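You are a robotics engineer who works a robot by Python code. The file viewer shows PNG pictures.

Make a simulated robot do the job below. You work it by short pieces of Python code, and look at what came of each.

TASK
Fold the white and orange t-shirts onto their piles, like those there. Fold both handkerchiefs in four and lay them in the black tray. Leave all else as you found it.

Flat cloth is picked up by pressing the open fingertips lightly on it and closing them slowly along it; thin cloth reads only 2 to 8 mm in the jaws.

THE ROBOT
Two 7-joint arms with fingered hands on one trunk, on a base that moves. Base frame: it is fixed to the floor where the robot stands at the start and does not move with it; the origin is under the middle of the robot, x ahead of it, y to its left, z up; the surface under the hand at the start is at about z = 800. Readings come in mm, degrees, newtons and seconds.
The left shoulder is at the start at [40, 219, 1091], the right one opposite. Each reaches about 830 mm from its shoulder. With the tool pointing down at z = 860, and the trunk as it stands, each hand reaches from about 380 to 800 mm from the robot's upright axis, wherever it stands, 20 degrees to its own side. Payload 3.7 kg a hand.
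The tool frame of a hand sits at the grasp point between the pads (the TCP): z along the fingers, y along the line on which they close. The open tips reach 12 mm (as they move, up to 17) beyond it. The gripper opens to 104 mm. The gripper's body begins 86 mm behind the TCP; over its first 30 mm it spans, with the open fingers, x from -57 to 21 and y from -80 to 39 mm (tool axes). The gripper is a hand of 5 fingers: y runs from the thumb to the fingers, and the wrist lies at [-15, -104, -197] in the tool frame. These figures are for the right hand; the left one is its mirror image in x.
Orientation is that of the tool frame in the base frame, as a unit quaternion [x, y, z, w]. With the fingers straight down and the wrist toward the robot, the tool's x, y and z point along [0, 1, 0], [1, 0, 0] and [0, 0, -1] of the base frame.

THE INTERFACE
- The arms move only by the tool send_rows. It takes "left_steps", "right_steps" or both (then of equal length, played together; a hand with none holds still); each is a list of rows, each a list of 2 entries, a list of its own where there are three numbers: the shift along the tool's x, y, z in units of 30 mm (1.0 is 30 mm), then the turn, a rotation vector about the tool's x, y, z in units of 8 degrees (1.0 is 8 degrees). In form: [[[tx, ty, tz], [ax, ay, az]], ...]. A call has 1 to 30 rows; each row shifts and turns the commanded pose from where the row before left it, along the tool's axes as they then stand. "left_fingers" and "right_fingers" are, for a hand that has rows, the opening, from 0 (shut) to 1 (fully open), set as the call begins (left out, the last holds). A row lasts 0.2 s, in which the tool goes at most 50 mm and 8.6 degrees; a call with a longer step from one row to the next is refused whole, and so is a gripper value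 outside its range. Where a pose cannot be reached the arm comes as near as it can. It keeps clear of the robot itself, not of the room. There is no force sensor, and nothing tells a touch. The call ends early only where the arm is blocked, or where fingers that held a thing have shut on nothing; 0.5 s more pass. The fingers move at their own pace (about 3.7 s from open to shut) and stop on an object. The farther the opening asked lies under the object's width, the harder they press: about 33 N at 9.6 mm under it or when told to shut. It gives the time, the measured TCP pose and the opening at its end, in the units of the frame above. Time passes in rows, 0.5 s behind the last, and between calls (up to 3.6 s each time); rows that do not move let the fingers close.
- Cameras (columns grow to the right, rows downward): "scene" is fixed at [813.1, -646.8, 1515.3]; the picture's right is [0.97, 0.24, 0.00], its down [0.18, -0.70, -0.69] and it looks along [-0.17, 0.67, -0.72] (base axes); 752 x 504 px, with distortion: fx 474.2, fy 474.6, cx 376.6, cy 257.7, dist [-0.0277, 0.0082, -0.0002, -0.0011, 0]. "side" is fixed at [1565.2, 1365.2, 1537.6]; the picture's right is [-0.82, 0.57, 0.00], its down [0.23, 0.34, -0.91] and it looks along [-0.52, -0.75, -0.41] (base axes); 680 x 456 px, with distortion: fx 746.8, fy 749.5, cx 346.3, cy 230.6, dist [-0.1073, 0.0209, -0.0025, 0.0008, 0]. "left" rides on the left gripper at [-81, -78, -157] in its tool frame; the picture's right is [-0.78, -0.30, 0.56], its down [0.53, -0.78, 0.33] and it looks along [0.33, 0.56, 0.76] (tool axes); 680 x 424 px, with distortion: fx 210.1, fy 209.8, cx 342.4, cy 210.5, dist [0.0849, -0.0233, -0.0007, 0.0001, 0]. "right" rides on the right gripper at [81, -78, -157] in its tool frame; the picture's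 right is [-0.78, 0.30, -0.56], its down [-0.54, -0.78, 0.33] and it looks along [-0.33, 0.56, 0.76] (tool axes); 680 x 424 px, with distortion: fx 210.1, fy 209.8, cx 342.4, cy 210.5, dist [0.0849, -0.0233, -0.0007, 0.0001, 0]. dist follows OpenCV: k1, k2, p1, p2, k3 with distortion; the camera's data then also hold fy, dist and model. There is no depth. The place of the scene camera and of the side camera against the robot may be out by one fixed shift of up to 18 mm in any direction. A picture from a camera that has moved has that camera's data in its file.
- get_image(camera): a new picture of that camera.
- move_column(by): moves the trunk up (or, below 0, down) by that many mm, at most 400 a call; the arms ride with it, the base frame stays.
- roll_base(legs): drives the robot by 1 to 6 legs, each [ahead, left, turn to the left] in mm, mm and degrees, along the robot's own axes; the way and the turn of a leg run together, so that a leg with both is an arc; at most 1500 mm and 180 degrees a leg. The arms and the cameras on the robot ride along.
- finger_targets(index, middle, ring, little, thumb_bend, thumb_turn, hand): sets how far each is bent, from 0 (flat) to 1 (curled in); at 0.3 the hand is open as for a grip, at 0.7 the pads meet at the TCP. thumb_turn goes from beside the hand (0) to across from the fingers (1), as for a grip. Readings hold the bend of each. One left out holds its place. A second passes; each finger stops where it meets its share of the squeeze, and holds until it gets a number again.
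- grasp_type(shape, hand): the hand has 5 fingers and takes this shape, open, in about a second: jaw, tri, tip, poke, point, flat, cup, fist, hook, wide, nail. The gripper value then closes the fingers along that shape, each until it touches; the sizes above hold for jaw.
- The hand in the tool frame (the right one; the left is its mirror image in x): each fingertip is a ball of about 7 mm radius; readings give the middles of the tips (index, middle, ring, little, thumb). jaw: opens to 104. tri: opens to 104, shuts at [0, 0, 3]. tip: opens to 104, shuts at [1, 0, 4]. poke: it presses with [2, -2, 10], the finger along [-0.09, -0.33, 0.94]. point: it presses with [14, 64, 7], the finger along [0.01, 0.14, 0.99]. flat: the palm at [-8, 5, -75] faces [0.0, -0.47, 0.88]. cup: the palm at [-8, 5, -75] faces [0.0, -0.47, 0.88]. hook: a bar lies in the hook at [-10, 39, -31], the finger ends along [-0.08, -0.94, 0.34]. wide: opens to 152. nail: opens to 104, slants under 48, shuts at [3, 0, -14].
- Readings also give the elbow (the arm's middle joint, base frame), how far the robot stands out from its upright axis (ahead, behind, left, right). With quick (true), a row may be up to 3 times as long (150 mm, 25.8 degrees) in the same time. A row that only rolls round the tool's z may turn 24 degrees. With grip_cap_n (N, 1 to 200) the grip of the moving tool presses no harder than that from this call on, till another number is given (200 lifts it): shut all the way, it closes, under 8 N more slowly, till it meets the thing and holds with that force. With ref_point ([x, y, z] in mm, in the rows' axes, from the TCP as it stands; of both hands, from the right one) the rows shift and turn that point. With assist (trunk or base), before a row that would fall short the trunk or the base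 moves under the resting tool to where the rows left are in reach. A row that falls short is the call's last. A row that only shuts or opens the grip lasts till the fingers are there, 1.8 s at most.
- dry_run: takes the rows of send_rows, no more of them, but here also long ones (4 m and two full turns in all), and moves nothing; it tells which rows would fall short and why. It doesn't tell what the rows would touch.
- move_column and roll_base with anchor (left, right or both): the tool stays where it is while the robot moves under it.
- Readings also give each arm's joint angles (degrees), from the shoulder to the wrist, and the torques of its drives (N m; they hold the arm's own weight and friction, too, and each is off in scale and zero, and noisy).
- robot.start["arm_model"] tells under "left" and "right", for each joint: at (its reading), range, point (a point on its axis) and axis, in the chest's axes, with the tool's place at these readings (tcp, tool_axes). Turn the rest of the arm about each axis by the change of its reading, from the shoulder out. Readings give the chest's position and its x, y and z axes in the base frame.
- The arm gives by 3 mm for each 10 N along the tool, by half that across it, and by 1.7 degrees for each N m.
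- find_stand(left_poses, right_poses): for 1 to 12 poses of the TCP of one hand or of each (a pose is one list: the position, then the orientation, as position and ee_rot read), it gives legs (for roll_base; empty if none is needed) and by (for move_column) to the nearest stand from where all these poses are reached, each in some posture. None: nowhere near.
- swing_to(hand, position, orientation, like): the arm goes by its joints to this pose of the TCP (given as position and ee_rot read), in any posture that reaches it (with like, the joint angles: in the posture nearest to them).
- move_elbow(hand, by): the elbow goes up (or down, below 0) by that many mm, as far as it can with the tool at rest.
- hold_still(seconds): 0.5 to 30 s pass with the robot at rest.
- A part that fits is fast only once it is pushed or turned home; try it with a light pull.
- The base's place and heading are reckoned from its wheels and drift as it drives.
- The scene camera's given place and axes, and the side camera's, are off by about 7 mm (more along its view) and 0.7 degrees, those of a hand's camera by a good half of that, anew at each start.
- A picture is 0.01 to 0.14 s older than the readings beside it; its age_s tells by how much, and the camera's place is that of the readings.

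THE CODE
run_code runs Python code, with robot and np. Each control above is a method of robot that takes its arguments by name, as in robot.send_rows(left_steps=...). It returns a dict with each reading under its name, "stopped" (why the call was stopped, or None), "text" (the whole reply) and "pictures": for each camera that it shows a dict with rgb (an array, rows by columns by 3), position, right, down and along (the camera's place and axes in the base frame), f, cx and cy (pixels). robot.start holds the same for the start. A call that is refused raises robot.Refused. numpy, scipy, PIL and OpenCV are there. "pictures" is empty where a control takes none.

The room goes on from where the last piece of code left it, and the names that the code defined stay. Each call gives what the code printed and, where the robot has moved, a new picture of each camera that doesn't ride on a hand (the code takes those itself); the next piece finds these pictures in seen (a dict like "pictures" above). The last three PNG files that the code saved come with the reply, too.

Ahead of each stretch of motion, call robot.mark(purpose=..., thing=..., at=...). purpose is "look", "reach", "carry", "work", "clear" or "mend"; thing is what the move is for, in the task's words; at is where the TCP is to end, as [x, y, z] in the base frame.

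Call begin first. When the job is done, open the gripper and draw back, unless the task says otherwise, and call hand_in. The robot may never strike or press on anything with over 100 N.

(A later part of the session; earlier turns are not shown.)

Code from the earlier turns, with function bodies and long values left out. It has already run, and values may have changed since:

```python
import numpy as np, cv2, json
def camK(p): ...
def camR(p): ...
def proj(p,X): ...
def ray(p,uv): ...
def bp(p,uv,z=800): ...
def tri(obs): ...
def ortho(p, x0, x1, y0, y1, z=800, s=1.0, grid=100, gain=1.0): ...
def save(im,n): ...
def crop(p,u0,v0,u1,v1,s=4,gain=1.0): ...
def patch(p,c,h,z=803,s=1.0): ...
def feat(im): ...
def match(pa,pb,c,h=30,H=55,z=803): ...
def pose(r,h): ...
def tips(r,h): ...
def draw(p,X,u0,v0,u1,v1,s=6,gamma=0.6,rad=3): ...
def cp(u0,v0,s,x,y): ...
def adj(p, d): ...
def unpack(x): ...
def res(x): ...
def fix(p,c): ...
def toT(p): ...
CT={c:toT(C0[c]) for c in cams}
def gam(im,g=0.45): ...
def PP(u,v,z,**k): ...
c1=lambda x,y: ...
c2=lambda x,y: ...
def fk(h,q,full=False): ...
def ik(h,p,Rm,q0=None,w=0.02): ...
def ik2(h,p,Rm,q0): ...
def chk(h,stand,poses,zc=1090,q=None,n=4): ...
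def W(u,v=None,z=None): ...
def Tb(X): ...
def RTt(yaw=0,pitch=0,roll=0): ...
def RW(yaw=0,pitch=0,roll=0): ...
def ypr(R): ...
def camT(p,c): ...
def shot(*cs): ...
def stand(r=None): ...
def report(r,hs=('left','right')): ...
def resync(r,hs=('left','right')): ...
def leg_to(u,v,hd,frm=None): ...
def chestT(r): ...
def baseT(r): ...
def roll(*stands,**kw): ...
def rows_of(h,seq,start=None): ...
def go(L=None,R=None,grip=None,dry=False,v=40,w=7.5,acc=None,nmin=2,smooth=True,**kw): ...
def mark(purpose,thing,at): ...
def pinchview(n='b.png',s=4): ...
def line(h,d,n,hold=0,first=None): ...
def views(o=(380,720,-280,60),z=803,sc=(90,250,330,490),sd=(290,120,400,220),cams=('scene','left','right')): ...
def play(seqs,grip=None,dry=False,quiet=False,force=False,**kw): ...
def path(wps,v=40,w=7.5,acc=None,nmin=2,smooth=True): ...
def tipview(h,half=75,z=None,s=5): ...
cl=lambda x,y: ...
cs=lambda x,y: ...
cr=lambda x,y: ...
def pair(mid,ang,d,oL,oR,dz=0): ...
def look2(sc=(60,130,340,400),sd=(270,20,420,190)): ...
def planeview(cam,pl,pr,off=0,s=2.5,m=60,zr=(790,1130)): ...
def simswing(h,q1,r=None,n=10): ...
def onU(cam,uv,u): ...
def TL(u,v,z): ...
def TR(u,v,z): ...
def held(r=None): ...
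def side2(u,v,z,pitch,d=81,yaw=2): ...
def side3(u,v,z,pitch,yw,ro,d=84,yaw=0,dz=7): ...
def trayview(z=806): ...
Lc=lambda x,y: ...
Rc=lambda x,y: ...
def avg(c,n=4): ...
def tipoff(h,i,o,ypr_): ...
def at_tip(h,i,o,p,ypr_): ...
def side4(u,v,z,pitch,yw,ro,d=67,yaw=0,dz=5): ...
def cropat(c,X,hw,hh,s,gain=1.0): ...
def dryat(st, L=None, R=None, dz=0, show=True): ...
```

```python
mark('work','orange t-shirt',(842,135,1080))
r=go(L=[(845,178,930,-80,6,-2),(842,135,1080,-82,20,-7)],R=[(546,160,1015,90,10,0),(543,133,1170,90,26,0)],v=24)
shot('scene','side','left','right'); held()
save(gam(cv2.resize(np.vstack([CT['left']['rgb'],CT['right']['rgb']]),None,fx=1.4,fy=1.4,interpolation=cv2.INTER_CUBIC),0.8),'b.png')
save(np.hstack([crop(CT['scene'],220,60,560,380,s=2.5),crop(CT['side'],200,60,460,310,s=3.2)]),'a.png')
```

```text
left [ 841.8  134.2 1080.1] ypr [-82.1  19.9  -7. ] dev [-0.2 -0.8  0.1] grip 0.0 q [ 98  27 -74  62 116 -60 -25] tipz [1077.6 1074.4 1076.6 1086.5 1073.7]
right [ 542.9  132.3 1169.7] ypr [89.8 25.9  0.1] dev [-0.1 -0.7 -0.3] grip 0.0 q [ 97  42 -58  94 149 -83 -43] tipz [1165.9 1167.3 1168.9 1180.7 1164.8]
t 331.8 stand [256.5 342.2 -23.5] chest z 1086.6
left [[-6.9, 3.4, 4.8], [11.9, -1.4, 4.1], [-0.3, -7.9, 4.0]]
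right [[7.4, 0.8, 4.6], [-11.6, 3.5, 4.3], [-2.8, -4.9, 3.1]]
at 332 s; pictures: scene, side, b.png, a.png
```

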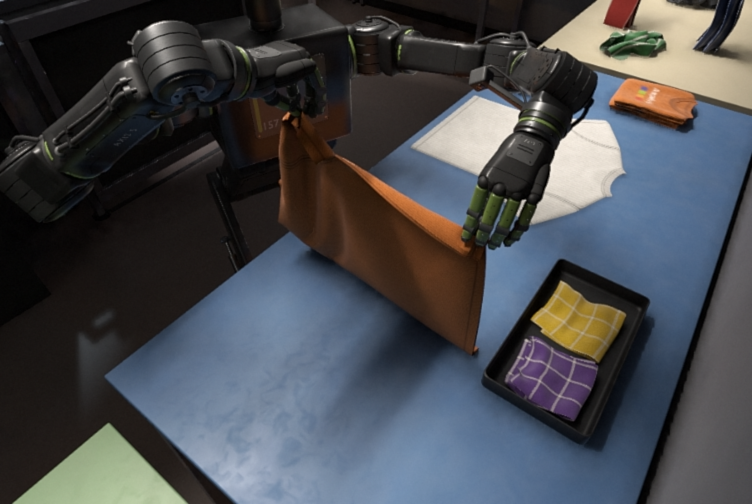

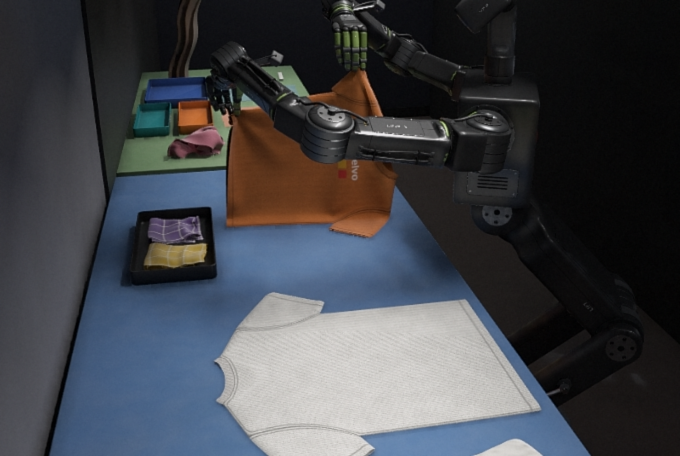

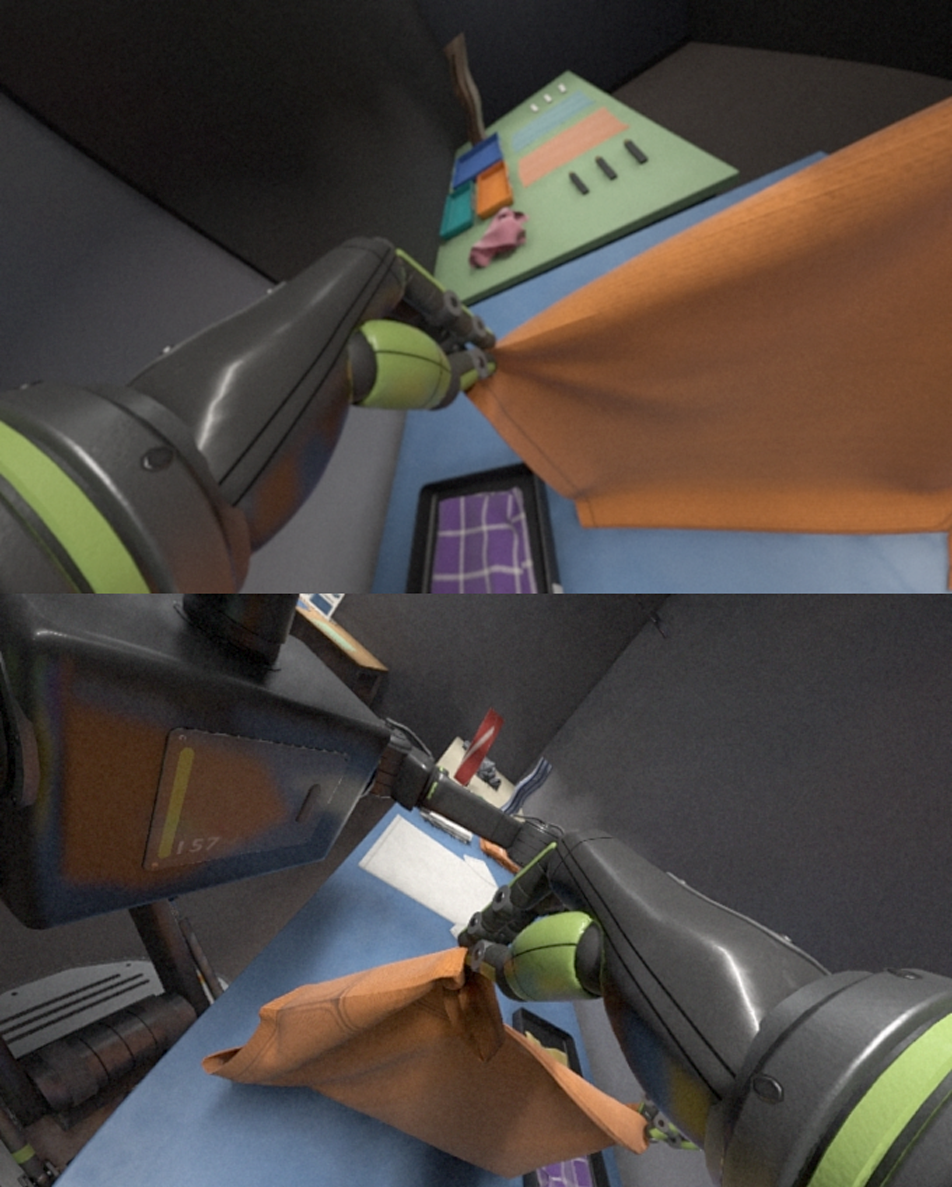

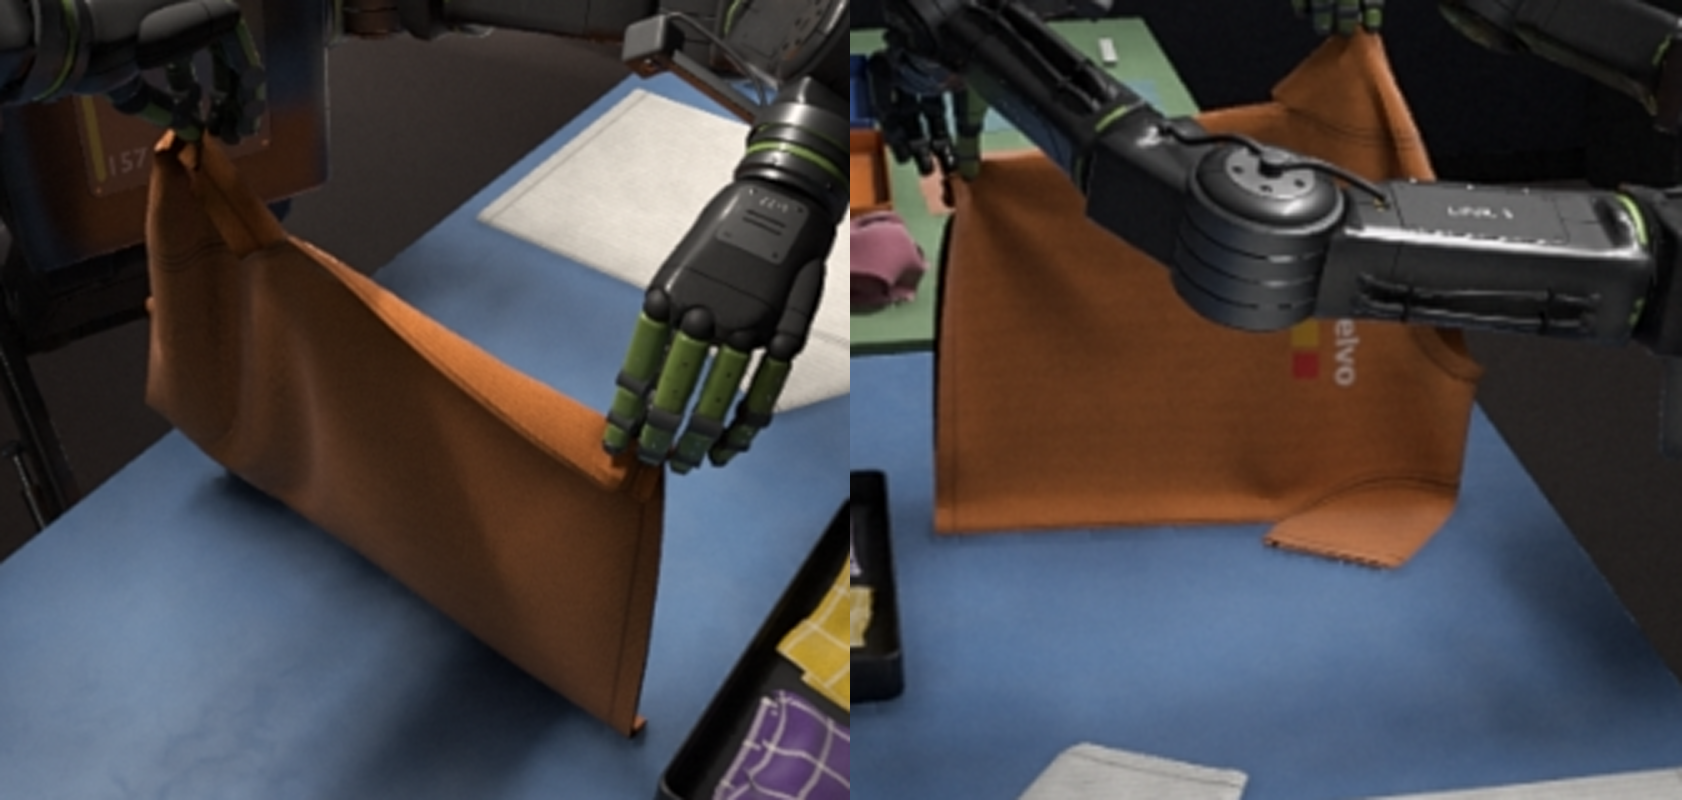

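```python
mark('work','orange t-shirt',(838,95,1222))
r=go(L=[(838,95,1222,-85,36,-11)],R=[(540,95,1312,90,42,0)],v=22)
shot('scene','side','left','right'); held()
save(gam(cv2.resize(np.vstack([CT['left']['rgb'],CT['right']['rgb']]),None,fx=1.4,fy=1.4,interpolation=cv2.INTER_CUBIC),0.8),'b.png')
save(np.hstack([crop(CT['scene'],160,0,560,380,s=2.3)[:870],crop(CT['side'],200,0,460,272,s=3.2)[:870]]),'a.png')
```

```text
left [ 838.    94.4 1221.6] ypr [-85.4  35.9 -10.6] dev [-0.  -0.6 -0.4] grip 0.0 q [104  15 -62  39 125 -66 -36] tipz [1221.6 1215.7 1217.2 1225.  1213.8]
right [ 540.4   94.1 1311.9] ypr [89.6 42.   0.4] dev [ 0.4 -0.9 -0.1] grip 0.0 q [ 99  32 -36  71 149 -93 -32] tipz [1309.8 1311.  1310.9 1321.3 1306.3]
t 335.1 stand [256.5 342.2 -23.5] chest z 1085.6
left [[-6.9, 4.4, 4.5], [11.9, -1.4, 4.1], [-0.3, -7.9, 4.0]]
right [[7.0, 1.5, 4.2], [-11.6, 3.5, 4.3], [-2.8, -4.9, 3.1]]
at 335 s; pictures: scene, side, b.png, a.png
```

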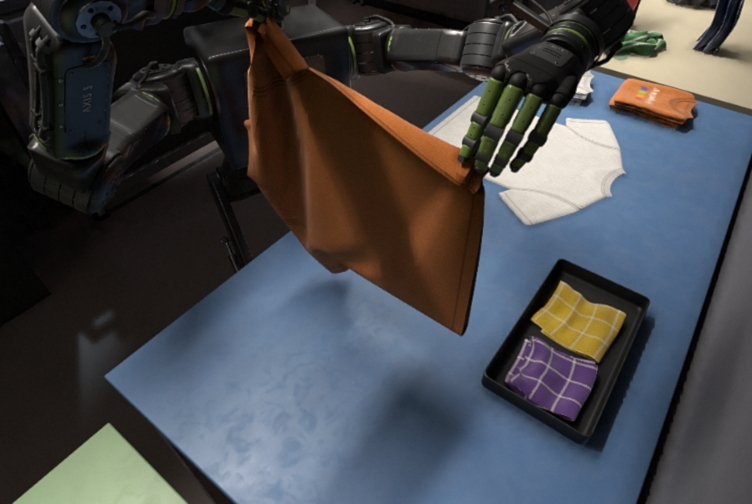

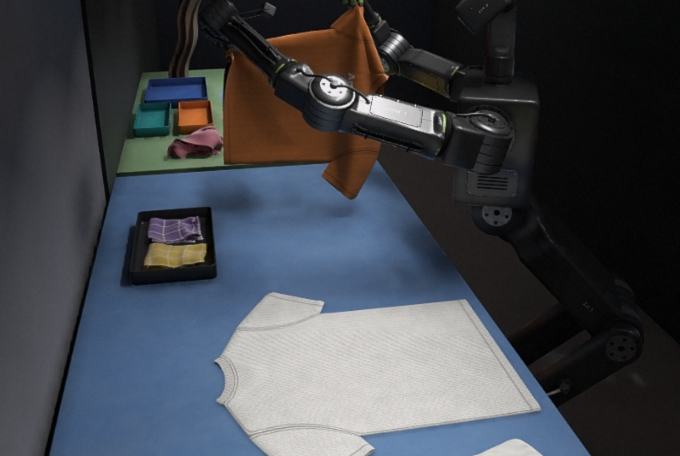

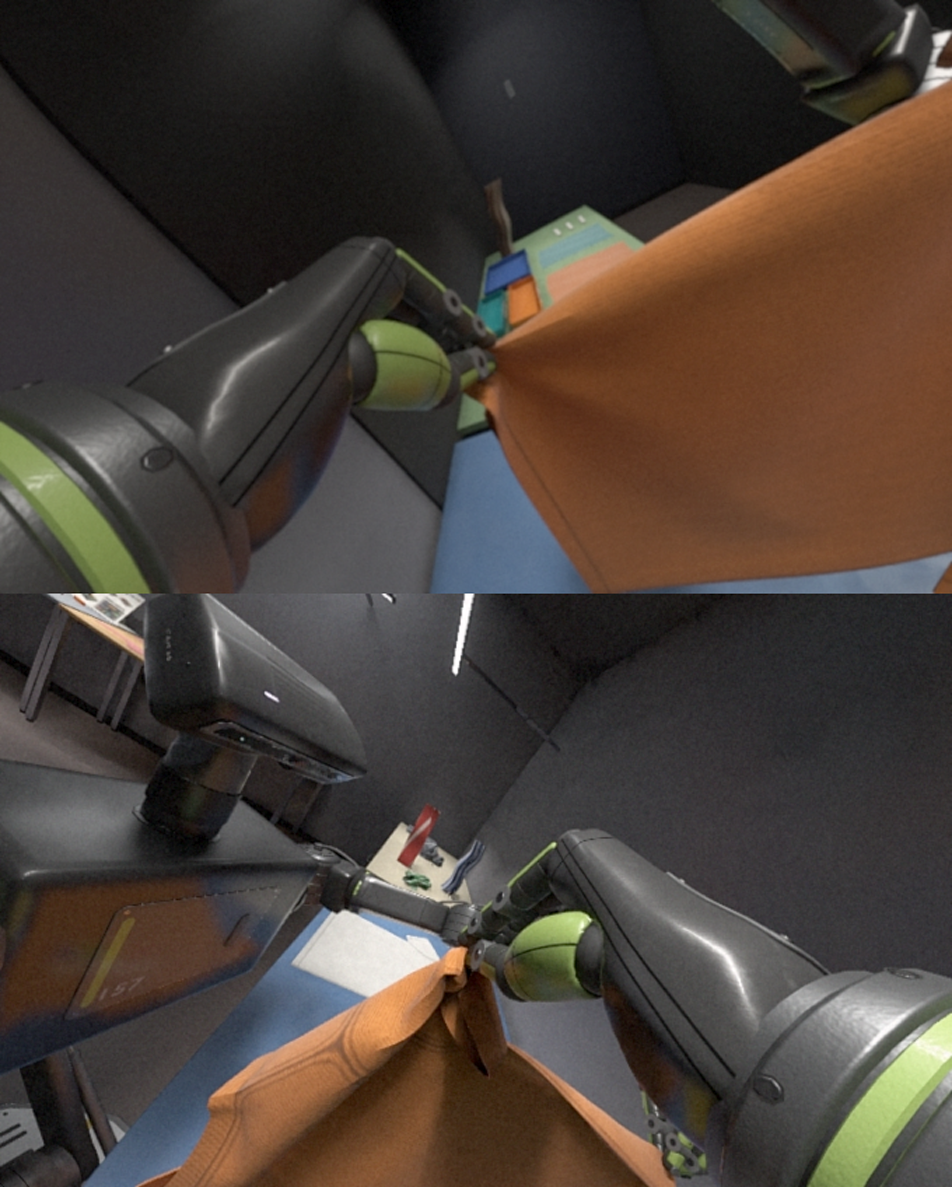

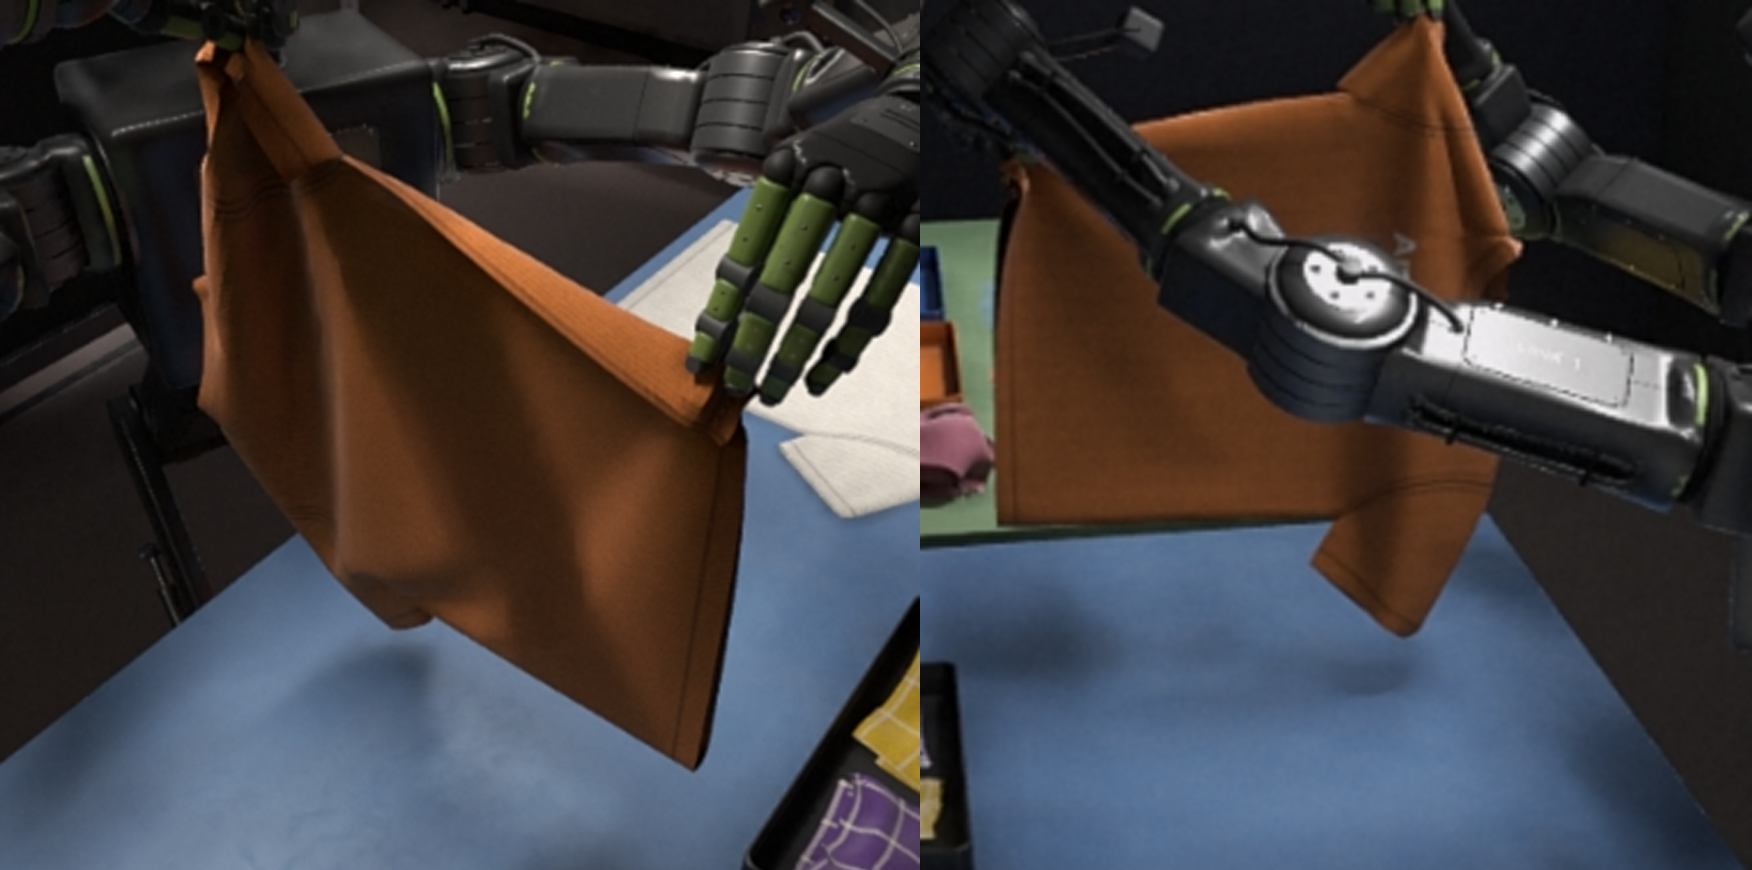

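```python
for k,(a,b) in {'tip':((398,628),(1410,635)),'inner':((430,617),(1312,563)),'hem':((697,768),(998,524)),'collar up':((195,285),(1521,247)),'collar low':((200,402),(1505,440))}.items():
    X,e=tri([(CT['scene'],cp(160,0,2.3,*a)),(CT['side'],cp(200,0,3.2,b[0]-920,b[1]))]); print(k,X.round(0),np.round(e,1))
```

```text
tip [565. 145. 833.] [10.4 10.4]
inner [630. 124. 896.] [0.2 0.2]
hem [871.  98. 935.] [1.2 1.2]
collar up [ 462.  100. 1131.] [0.5 0.5]
collar low [ 453.  104. 1002.] [29.2 29.2]
at 335 s; pictures: none, as the robot has not moved
```

```python
def flipwp(v,z,pl,pr,rl): return (838,v,z,-85,pl,rl),(540,v,z+90,90,pr,0)
for v0 in (50,20,0):
    wp=[flipwp(v0,1200,42,40,-14),flipwp(v0+20,1182,38,38,-12),flipwp(v0+70,1170,33,35,-11),flipwp(v0+130,1150,28,32,-10)]
    r=go(L=[w[0] for w in wp],R=[w[1] for w in wp],v=22,dry=True)
```

```text
11 rows: every row is in reach
13 rows: every row is in reach
14 rows: left hand would fall short: row 5 (row 5: the arm is stretched; short by 17.0 mm and 1.0 degrees; another posture of the arm reaches the last pose; with assist the robot looks for a place from which the rows are in reach)
at 336 s; pictures: scene, side
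```

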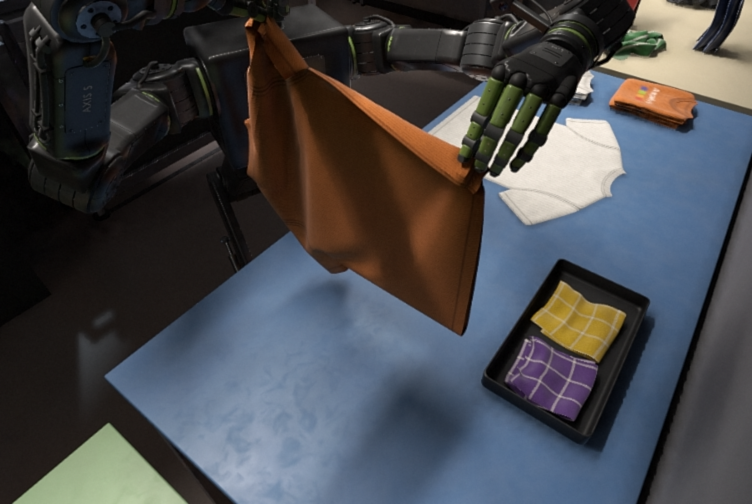

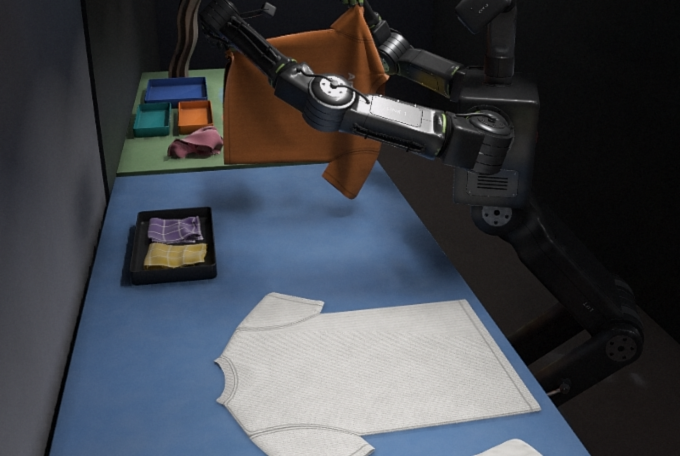

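```python
for c in ('scene','side','left','right'): avg(c,4)
uv=cp(200,0,3.2,1410-920,635)
for z in (815,825,835,845,855,865):
    X=bp(CT['side'],uv,z)[0]; print(X.round(0),np.linalg.norm(X-[630,124,896]).round(0),((proj(CT['scene'],X[None])[0]-[280,220]+.5)*8).round(0))
save(np.hstack([gam(crop(CT['scene'],280,220,380,320,s=8),0.7),gam(crop(CT['side'],300,130,400,230,s=8),0.7)]),'a.png')
save(gam(cv2.resize(np.vstack([CT['left']['rgb'],CT['right']['rgb']]),None,fx=1.4,fy=1.4,interpolation=cv2.INTER_CUBIC),0.8),'b.png')
```

```text
[544.  88. 815.] 123.0 [179. 543.]
[550. 113. 825.] 108.0 [260. 464.]
[555. 137. 835.] 98.0 [341. 386.]
[560. 162. 845.] 94.0 [420. 309.]
[566. 186. 855.] 98.0 [499. 232.]
[571. 211. 865.] 109.0 [577. 155.]
at 336 s; pictures: a.png, b.png
```

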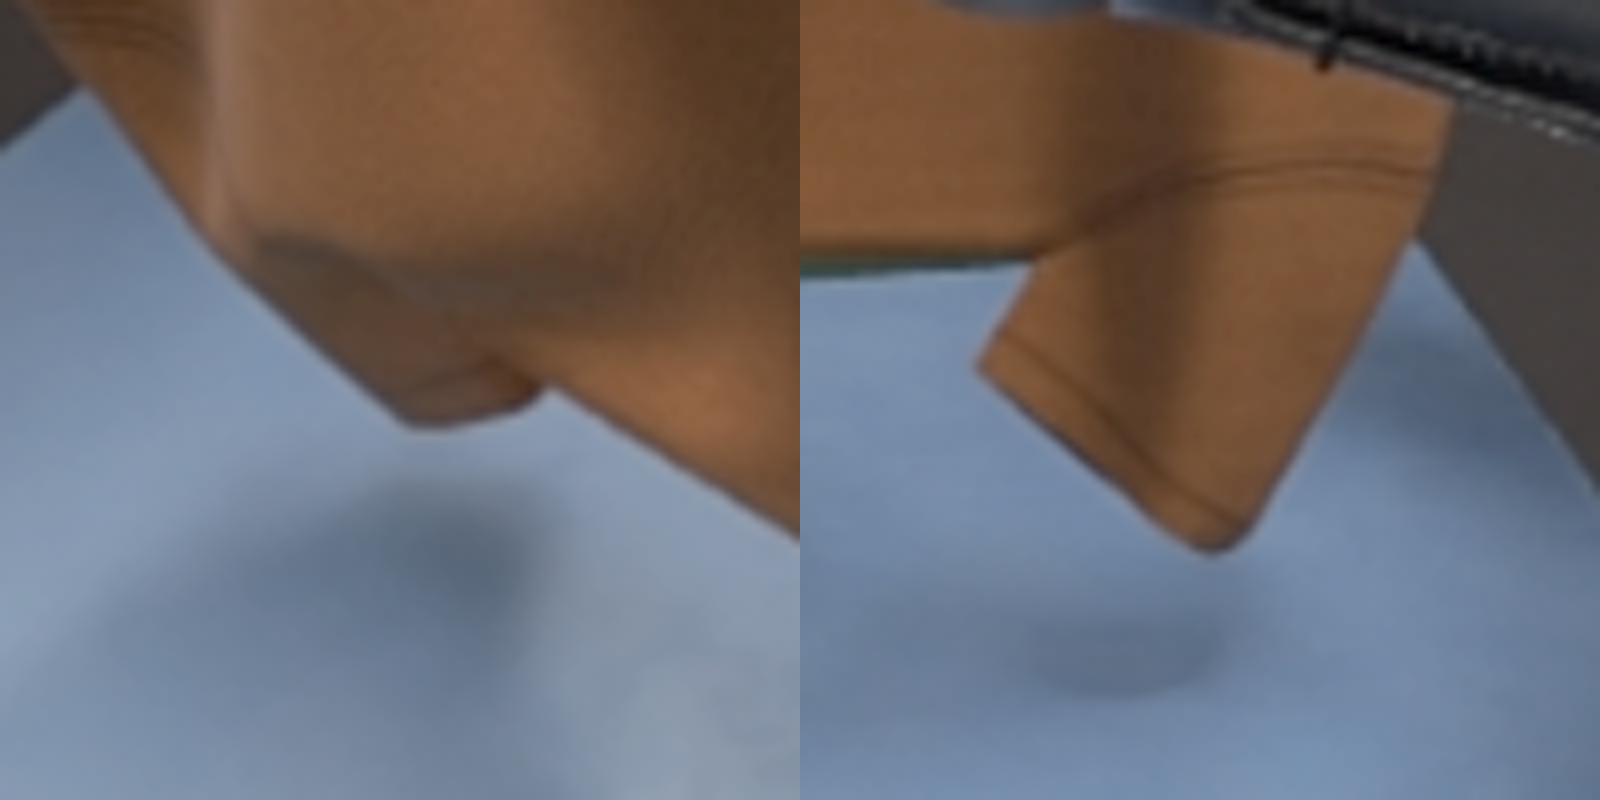

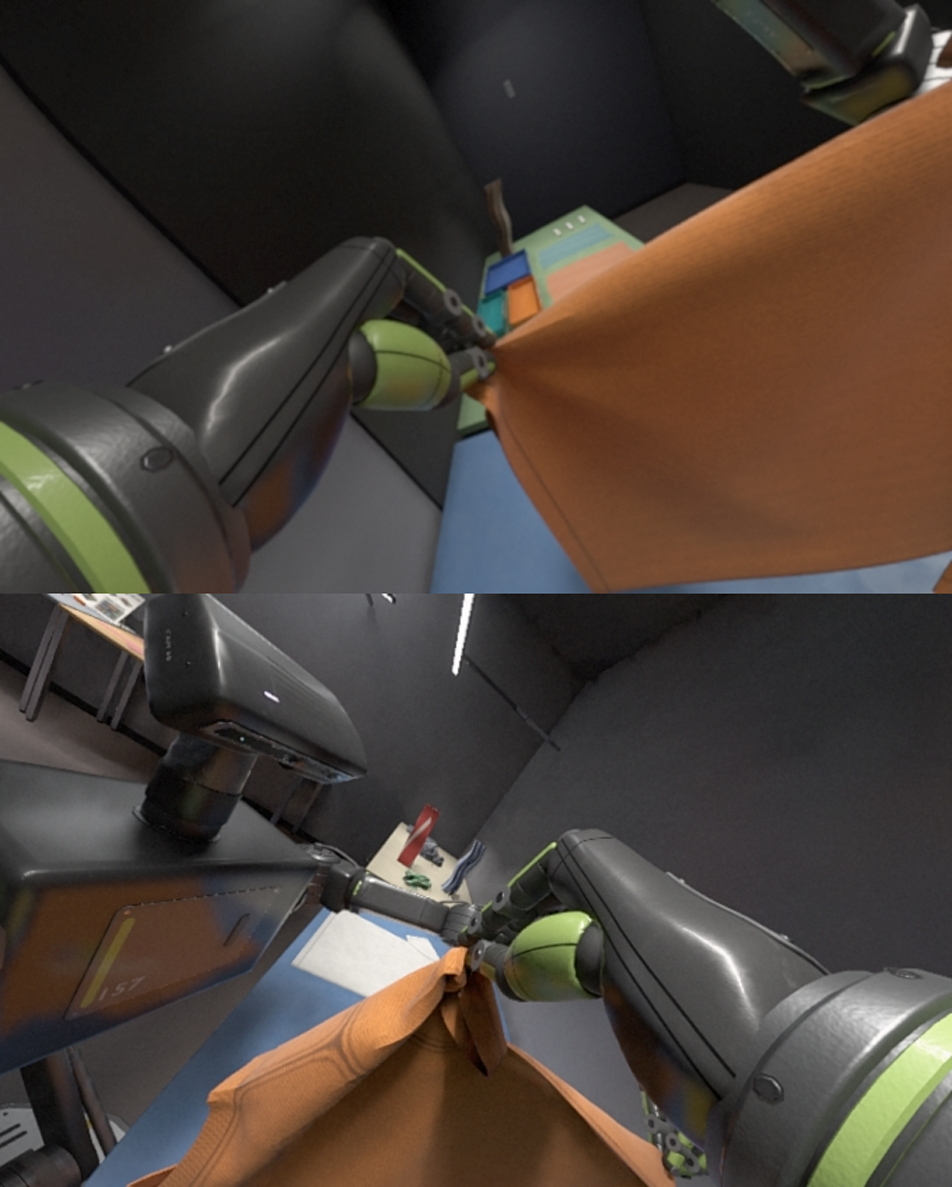

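```python
wp=[flipwp(28,1203,42,41,-14),flipwp(45,1181,39,38,-12),flipwp(105,1173,34,35,-11),flipwp(175,1158,28,32,-10)]
mark('work','orange t-shirt',wp[-1][0])
r=go(L=[w[0] for w in wp],R=[w[1] for w in wp],v=22)
shot('scene','side','left','right')
save(np.hstack([crop(CT['scene'],200,60,560,380,s=2.5),crop(CT['side'],200,50,460,300,s=3.2)]),'a.png')
```

```text
left [ 838.2  175.3 1157.2] ypr [-85.1  27.9 -10. ] dev [ 0.2  0.3 -0.8] grip 0.0 q [100  31 -66  59 124 -67 -30] tipz [1156.4 1151.2 1152.7 1161.3 1150.1]
right [ 540.   174.2 1248.2] ypr [89.8 32.4 -0.1] dev [ 0.  -0.8  0.2] grip 0.0 q [ 96  30 -42  89 142 -84 -29] tipz [1245.4 1246.5 1247.5 1258.9 1243. ]
t 339.4 stand [256.5 342.2 -23.5] chest z 1086.5
at 340 s; pictures: scene, side, a.png
```

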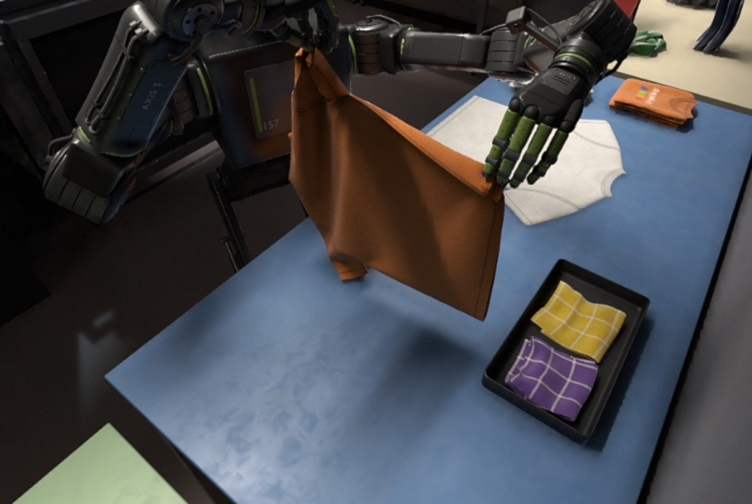

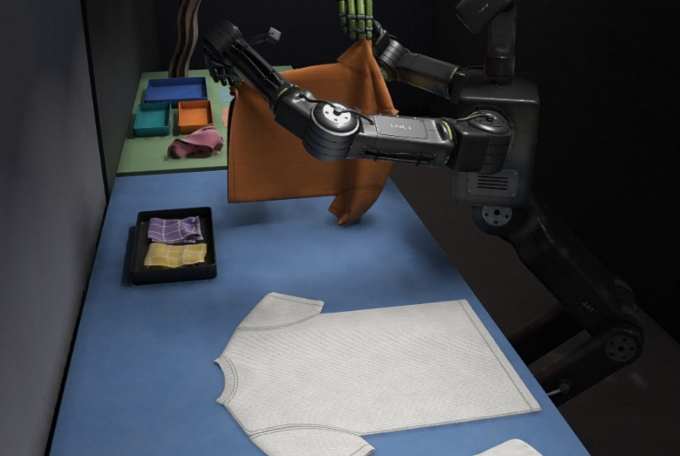

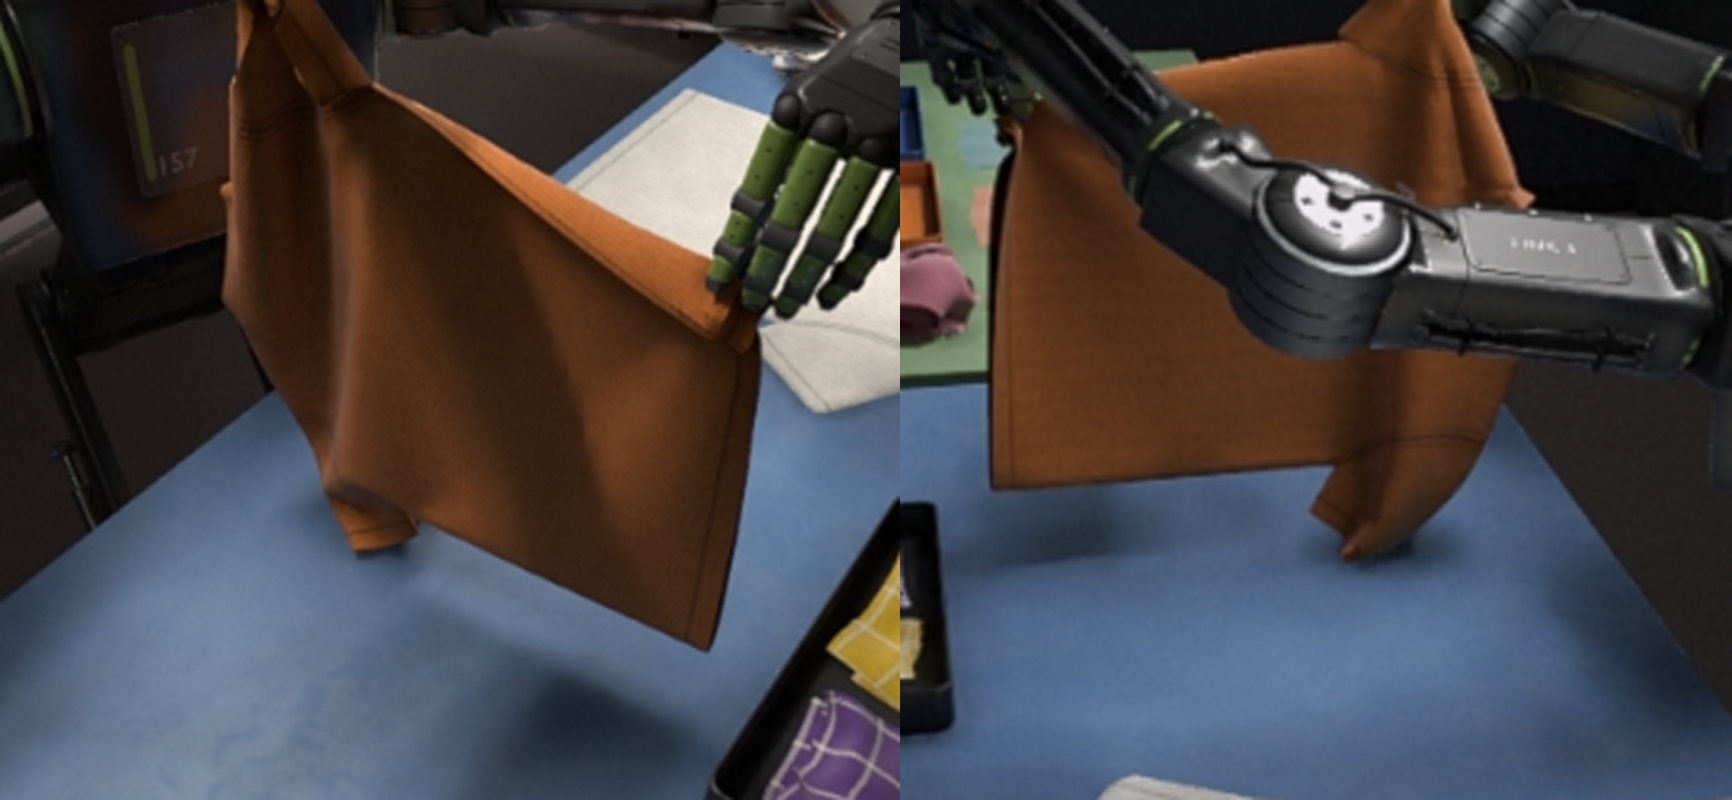

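```python
for c in ('scene','side','left','right'): avg(c,4)
save(np.hstack([gam(crop(CT['scene'],310,220,390,300,s=10),0.7),gam(crop(CT['side'],310,165,390,245,s=10),0.7)]),'a.png')
save(gam(cv2.resize(np.vstack([CT['left']['rgb'],CT['right']['rgb']]),None,fx=1.4,fy=1.4,interpolation=cv2.INTER_CUBIC),0.8),'b.png')
print(bp(CT['scene'],cp(200,60,2.5,355,550),803),bp(CT['side'],cp(200,50,3.2,1346-900,560),803))
```

```text
[[585.25 157.16 803.  ]] [[607.28 221.96 803.  ]]
at 341 s; pictures: a.png, b.png
```

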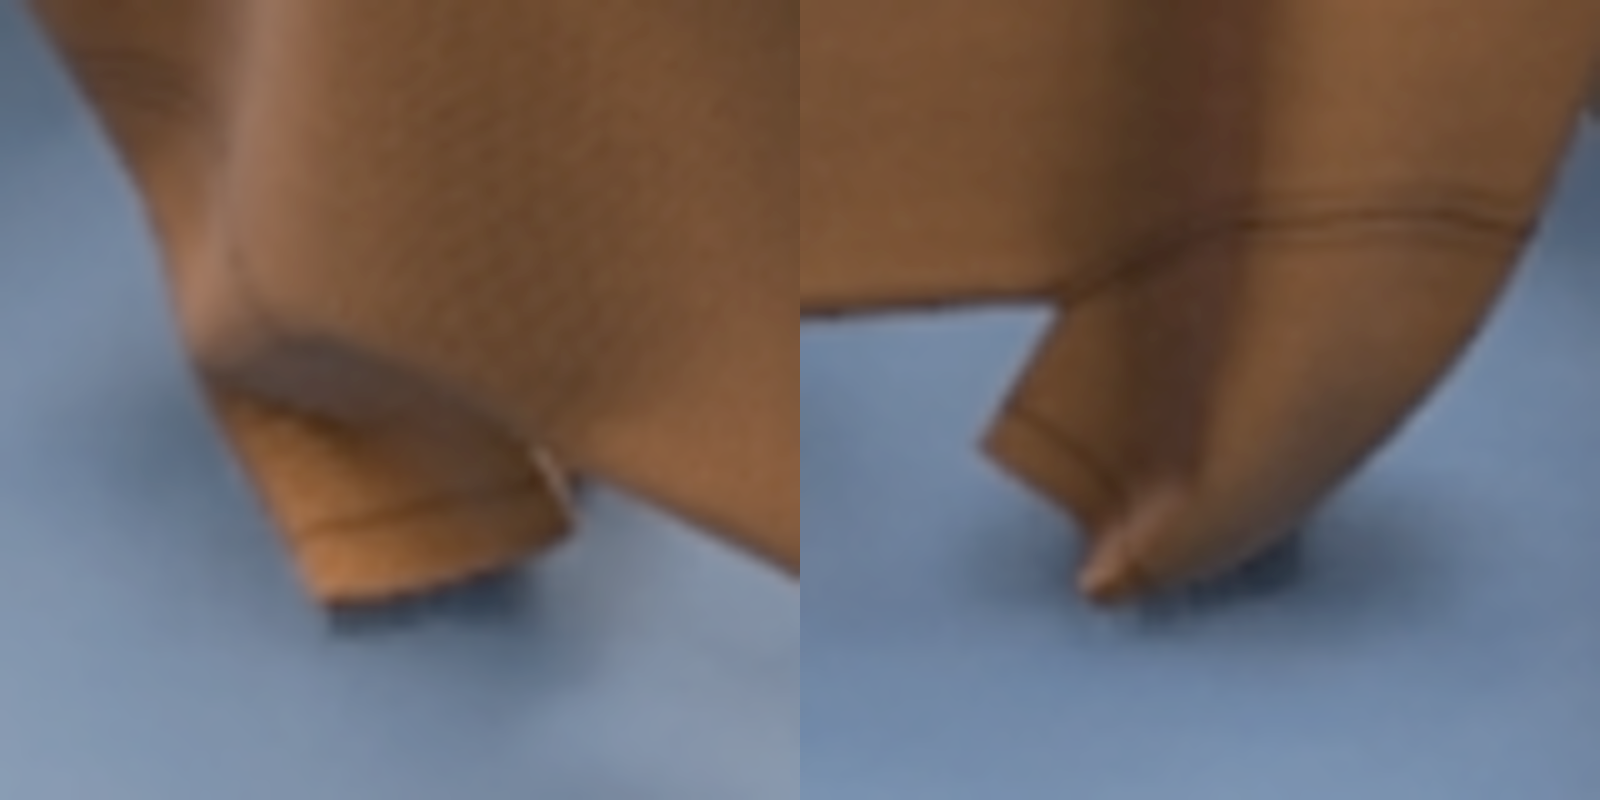

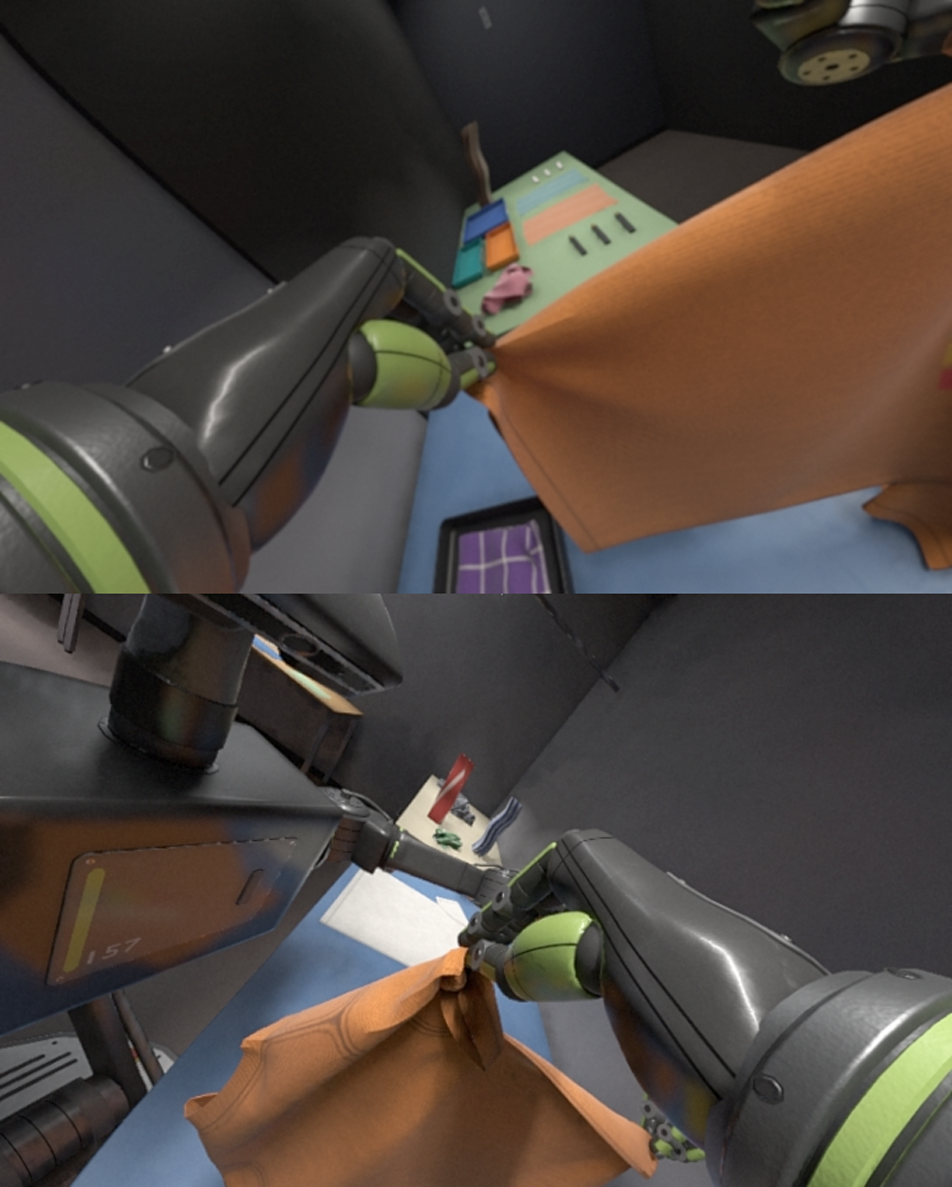

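```python
wp=[flipwp(222,1122,24,28,-9),flipwp(258,1094,22,25,-8),flipwp(295,1078,20,22,-7),flipwp(335,1048,17,18,-6),flipwp(385,1000,12,13,-4)]
full=wp+[flipwp(490,890,5,4,0),((838,530,840,-85,0,0),(540,520,930,90,0,0))]
go(L=[w[0] for w in full],R=[w[1] for w in full],v=22,dry=True)
mark('work','orange t-shirt',wp[-1][0])
r=go(L=[w[0] for w in wp],R=[w[1] for w in wp],v=22)
shot('scene','side','left','right')
save(np.hstack([crop(CT['scene'],240,100,600,380,s=2.85),crop(CT['side'],200,90,460,340,s=3.192)]),'a.png')
save(ortho(CT['scene'],400,940,60,620,z=803,s=1.5,grid=50),'c.png')
```

```text
24 rows: every row is in reach
left [838.5 384.1 999.9] ypr [-85.   11.7  -4.1] dev [ 0.5 -0.9 -0.1] grip 0.0 q [ 88  62 -70  84 121 -72 -40] tipz [ 996.9  994.8  997.7 1008.6  995.7]
right [ 540.3  384.6 1090. ] ypr [90.2 13.2  0. ] dev [ 0.3 -0.4  0. ] grip 0.0 q [100   8 -66 105 117 -62 -13] tipz [1086.3 1087.3 1089.4 1101.6 1087.2]
t 345.0 stand [256.5 342.2 -23.5] chest z 1085.3
at 345 s; pictures: scene, side, a.png, c.png
```

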